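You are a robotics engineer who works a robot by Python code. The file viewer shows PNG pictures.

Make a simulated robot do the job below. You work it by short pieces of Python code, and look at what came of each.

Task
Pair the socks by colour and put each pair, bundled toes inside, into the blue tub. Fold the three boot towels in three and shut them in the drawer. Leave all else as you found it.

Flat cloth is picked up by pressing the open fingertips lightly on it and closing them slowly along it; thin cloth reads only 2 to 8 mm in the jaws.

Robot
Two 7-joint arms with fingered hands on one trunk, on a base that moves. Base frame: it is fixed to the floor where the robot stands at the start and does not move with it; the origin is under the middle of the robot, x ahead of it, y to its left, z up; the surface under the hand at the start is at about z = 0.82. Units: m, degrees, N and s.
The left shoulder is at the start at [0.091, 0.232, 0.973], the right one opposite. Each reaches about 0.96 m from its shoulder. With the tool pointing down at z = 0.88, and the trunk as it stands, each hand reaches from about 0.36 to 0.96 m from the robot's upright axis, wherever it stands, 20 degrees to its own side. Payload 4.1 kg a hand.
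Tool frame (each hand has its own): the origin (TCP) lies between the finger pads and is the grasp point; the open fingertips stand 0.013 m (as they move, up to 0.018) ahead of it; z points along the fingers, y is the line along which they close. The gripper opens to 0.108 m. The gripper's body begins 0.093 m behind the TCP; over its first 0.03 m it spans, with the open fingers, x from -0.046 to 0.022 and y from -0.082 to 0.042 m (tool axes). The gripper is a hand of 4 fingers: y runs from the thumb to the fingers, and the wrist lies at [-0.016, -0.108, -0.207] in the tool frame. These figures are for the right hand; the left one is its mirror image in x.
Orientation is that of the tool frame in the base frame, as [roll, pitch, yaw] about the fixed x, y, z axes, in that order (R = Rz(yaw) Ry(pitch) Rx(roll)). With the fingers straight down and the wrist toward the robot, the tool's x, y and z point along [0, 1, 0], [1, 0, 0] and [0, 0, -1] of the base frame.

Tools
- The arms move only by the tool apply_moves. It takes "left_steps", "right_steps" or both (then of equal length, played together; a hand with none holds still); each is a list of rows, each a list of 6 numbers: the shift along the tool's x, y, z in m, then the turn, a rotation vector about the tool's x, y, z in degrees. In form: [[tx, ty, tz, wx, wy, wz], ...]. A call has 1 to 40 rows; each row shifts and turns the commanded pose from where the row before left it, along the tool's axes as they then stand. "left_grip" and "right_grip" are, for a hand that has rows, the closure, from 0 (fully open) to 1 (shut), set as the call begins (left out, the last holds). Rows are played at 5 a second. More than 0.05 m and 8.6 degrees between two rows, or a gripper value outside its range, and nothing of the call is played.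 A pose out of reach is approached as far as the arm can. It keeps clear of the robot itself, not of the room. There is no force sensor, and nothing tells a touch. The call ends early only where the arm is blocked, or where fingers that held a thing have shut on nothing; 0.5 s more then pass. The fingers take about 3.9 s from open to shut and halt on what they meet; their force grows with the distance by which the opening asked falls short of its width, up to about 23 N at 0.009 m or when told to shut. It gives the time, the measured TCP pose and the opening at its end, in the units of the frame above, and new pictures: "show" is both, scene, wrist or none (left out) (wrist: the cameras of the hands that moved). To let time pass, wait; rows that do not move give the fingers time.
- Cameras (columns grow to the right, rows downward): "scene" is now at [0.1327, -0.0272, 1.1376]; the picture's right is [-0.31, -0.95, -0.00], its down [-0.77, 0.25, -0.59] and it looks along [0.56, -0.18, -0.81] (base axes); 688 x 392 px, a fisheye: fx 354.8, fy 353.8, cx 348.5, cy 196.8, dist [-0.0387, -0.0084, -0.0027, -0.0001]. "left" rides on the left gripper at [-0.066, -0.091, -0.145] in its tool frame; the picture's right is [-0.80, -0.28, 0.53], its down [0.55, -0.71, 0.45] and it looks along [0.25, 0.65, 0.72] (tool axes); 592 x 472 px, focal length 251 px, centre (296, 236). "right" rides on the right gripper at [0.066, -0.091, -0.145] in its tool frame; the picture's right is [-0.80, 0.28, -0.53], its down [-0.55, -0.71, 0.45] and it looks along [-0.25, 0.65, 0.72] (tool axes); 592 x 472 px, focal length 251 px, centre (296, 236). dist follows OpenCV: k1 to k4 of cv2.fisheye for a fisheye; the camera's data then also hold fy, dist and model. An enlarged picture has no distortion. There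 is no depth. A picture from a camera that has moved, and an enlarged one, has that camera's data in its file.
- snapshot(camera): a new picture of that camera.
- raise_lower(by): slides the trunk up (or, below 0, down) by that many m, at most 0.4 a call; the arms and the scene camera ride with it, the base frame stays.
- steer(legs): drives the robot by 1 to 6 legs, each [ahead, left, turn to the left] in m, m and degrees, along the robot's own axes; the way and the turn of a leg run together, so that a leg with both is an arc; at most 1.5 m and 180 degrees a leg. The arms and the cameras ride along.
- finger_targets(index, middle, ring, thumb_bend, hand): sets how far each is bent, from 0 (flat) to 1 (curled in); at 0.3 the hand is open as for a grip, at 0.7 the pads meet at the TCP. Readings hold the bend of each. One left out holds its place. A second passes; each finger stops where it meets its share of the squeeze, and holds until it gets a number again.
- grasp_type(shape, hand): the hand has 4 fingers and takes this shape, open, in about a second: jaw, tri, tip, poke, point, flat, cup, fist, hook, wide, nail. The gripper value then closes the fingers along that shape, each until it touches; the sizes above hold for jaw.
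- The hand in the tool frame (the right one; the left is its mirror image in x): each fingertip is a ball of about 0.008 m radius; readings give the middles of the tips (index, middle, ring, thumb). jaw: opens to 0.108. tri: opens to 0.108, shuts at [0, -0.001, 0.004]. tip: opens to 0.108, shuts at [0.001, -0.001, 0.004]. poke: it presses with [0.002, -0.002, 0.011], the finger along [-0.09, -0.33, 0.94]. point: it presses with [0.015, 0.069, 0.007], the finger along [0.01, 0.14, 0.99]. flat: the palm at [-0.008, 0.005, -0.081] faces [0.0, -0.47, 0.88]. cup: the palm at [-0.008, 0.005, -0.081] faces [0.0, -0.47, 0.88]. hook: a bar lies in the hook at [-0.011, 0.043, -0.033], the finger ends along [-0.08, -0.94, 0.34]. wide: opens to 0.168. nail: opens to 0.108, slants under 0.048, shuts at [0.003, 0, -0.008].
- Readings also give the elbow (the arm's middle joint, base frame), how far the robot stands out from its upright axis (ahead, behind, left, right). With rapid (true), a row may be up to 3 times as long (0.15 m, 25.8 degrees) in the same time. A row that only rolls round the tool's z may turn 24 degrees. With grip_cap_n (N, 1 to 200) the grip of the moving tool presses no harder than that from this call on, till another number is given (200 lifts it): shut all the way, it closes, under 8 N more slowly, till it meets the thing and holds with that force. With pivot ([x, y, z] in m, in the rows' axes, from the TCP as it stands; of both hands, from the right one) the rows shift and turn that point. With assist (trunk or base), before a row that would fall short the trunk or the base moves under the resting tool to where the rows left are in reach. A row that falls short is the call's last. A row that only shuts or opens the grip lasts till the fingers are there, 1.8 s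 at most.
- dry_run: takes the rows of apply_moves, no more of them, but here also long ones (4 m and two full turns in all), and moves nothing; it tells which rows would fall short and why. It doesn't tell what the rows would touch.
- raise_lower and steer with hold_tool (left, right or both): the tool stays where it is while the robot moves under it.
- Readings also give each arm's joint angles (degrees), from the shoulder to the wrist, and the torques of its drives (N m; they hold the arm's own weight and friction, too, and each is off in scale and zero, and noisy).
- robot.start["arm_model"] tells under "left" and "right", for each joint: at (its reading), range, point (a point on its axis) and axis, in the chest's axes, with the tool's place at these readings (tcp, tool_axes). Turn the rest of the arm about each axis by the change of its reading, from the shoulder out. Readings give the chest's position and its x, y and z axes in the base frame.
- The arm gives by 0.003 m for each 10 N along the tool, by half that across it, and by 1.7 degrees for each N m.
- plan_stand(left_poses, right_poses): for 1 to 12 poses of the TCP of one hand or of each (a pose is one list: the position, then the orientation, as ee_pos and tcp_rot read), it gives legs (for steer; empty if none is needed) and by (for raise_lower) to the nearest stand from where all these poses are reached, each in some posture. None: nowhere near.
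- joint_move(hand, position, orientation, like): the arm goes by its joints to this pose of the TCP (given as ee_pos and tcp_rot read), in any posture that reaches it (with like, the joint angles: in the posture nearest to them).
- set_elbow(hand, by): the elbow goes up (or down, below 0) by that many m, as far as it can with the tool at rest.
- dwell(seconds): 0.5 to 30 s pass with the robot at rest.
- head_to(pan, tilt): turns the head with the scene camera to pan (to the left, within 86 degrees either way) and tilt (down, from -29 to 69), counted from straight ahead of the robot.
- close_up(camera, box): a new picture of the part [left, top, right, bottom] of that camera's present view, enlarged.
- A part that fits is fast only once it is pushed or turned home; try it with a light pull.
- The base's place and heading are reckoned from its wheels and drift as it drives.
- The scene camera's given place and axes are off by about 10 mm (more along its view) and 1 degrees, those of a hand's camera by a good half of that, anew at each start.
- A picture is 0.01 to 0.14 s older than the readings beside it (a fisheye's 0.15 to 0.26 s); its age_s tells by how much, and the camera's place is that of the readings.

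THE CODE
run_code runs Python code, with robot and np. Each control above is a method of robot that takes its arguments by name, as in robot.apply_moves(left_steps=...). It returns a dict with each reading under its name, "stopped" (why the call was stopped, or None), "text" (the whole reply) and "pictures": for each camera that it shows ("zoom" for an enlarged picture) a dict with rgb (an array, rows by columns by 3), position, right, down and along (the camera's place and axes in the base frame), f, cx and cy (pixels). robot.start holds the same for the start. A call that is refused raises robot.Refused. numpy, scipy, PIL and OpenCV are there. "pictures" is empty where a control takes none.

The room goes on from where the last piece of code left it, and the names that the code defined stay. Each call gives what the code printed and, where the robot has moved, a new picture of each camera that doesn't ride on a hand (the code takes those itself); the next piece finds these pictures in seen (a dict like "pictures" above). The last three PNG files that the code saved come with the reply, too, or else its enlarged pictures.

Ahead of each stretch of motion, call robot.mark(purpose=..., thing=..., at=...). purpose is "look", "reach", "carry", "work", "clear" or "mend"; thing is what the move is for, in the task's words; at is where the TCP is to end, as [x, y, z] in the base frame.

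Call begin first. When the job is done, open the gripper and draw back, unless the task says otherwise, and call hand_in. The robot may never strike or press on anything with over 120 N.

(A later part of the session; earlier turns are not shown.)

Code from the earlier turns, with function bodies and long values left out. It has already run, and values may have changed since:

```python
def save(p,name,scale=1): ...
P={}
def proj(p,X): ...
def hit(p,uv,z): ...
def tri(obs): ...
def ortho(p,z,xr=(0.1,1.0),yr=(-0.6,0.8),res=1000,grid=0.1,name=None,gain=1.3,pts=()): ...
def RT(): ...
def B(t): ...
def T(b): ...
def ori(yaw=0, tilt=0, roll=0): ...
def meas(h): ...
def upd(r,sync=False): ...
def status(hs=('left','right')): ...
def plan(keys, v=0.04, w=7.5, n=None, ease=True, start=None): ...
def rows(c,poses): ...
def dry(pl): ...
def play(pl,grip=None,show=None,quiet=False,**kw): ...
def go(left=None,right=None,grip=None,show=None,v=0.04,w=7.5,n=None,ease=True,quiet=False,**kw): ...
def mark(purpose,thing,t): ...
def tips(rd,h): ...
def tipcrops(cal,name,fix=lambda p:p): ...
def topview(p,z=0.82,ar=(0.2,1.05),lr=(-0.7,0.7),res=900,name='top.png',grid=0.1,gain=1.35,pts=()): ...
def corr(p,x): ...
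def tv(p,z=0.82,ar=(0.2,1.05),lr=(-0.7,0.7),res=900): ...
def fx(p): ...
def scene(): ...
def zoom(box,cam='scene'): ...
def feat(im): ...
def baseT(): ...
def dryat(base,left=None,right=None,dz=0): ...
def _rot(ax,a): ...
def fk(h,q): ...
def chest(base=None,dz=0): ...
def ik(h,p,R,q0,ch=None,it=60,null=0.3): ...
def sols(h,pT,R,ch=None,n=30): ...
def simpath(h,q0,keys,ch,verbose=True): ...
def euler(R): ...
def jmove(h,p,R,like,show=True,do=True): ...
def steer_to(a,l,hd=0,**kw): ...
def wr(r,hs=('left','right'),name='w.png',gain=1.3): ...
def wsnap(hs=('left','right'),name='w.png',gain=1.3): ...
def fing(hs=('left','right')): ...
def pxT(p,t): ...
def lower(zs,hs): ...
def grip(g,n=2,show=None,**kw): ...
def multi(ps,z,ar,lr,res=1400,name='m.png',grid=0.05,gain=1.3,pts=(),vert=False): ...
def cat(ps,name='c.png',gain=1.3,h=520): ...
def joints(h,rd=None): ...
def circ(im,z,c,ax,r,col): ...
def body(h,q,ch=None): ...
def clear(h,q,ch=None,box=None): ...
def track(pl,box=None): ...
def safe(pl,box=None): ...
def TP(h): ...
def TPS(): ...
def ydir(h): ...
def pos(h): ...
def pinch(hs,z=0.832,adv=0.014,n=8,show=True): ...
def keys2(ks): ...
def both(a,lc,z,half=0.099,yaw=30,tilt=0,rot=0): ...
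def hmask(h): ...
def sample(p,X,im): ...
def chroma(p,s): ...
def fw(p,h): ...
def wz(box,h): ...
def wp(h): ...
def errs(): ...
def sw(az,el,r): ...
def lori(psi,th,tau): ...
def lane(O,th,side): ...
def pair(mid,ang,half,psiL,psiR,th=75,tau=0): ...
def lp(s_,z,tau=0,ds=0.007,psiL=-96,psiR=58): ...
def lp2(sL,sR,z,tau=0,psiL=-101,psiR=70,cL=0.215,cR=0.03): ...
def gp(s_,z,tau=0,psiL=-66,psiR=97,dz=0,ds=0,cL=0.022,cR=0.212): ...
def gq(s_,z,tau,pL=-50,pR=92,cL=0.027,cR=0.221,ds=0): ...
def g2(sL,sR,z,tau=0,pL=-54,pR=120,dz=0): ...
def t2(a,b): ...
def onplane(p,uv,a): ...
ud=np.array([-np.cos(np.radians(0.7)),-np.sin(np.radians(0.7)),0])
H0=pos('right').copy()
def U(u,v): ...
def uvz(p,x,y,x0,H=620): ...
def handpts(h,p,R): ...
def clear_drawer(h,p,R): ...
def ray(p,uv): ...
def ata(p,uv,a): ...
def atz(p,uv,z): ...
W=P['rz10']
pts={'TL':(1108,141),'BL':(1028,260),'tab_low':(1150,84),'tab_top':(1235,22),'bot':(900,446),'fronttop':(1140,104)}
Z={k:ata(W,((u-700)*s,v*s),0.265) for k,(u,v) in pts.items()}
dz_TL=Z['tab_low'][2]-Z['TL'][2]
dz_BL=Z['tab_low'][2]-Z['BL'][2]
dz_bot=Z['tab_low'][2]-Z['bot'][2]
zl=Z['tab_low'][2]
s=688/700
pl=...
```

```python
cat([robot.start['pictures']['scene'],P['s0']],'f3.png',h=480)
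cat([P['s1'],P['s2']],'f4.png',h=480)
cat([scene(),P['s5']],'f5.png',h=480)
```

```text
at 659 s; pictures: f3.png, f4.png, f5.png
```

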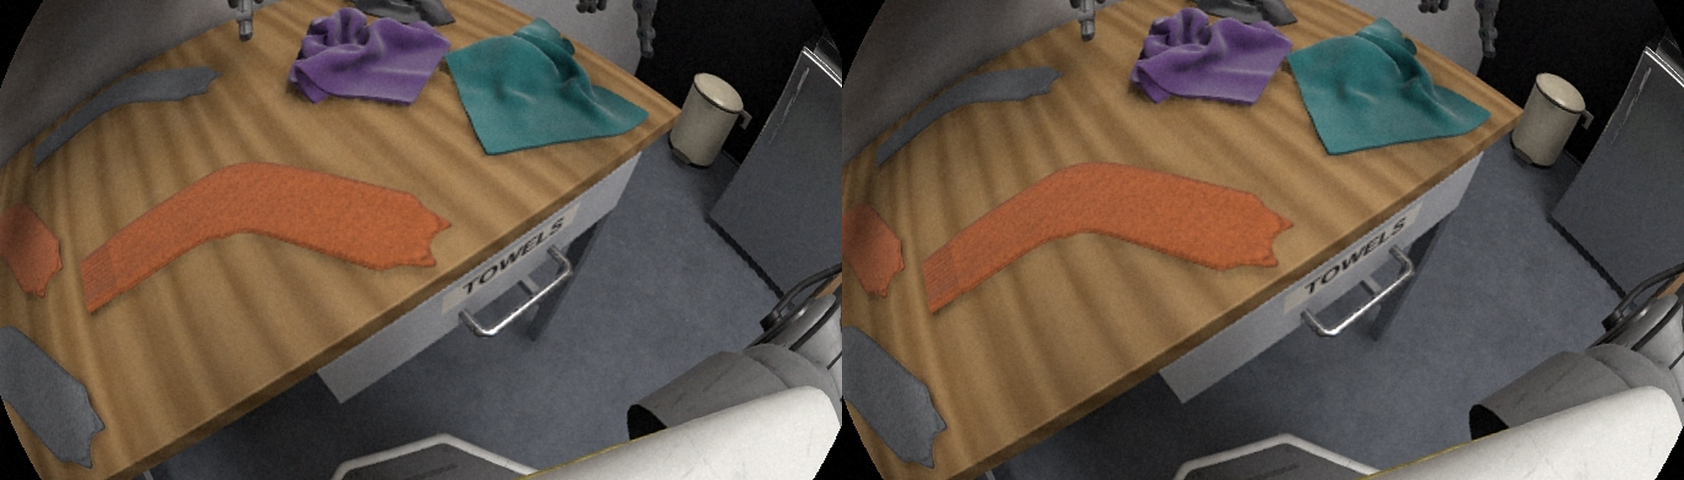

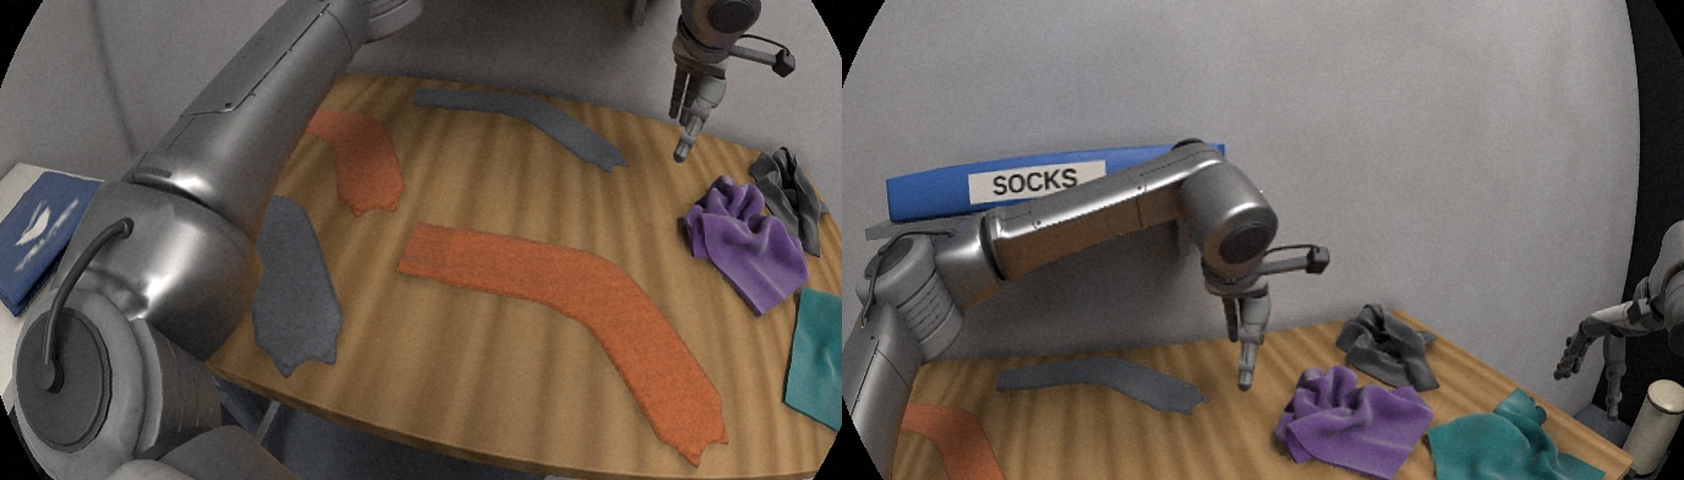

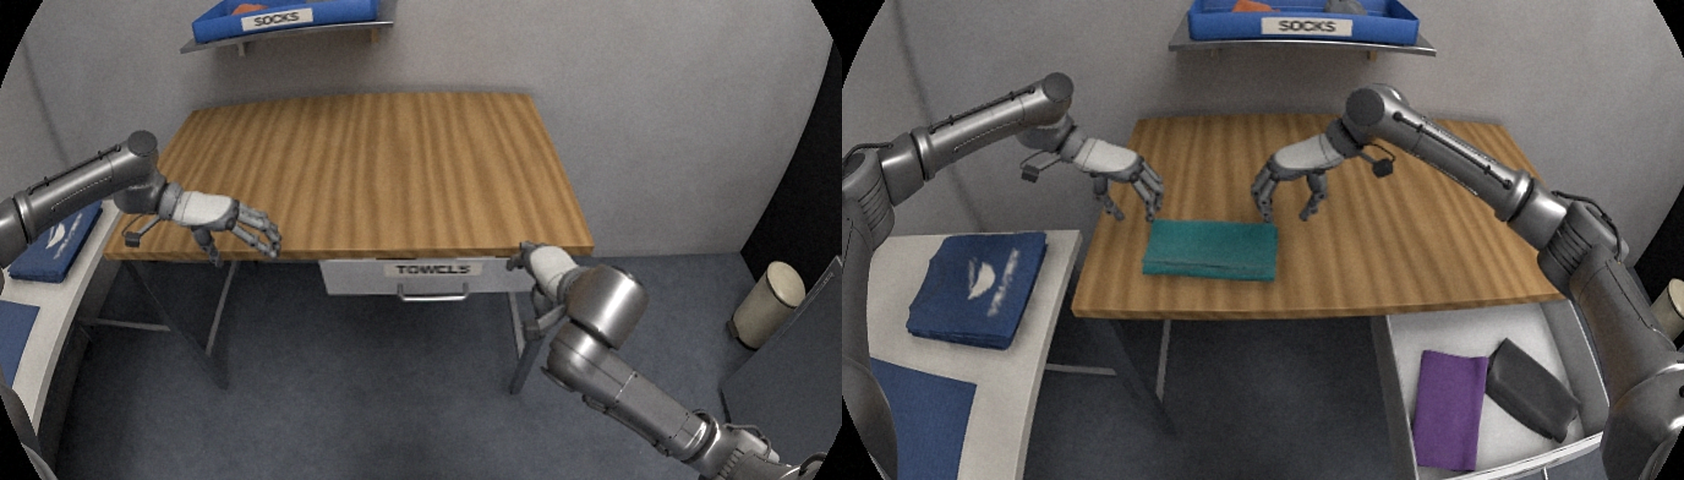

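Request:
hand_in()

```text
Handed in.
```

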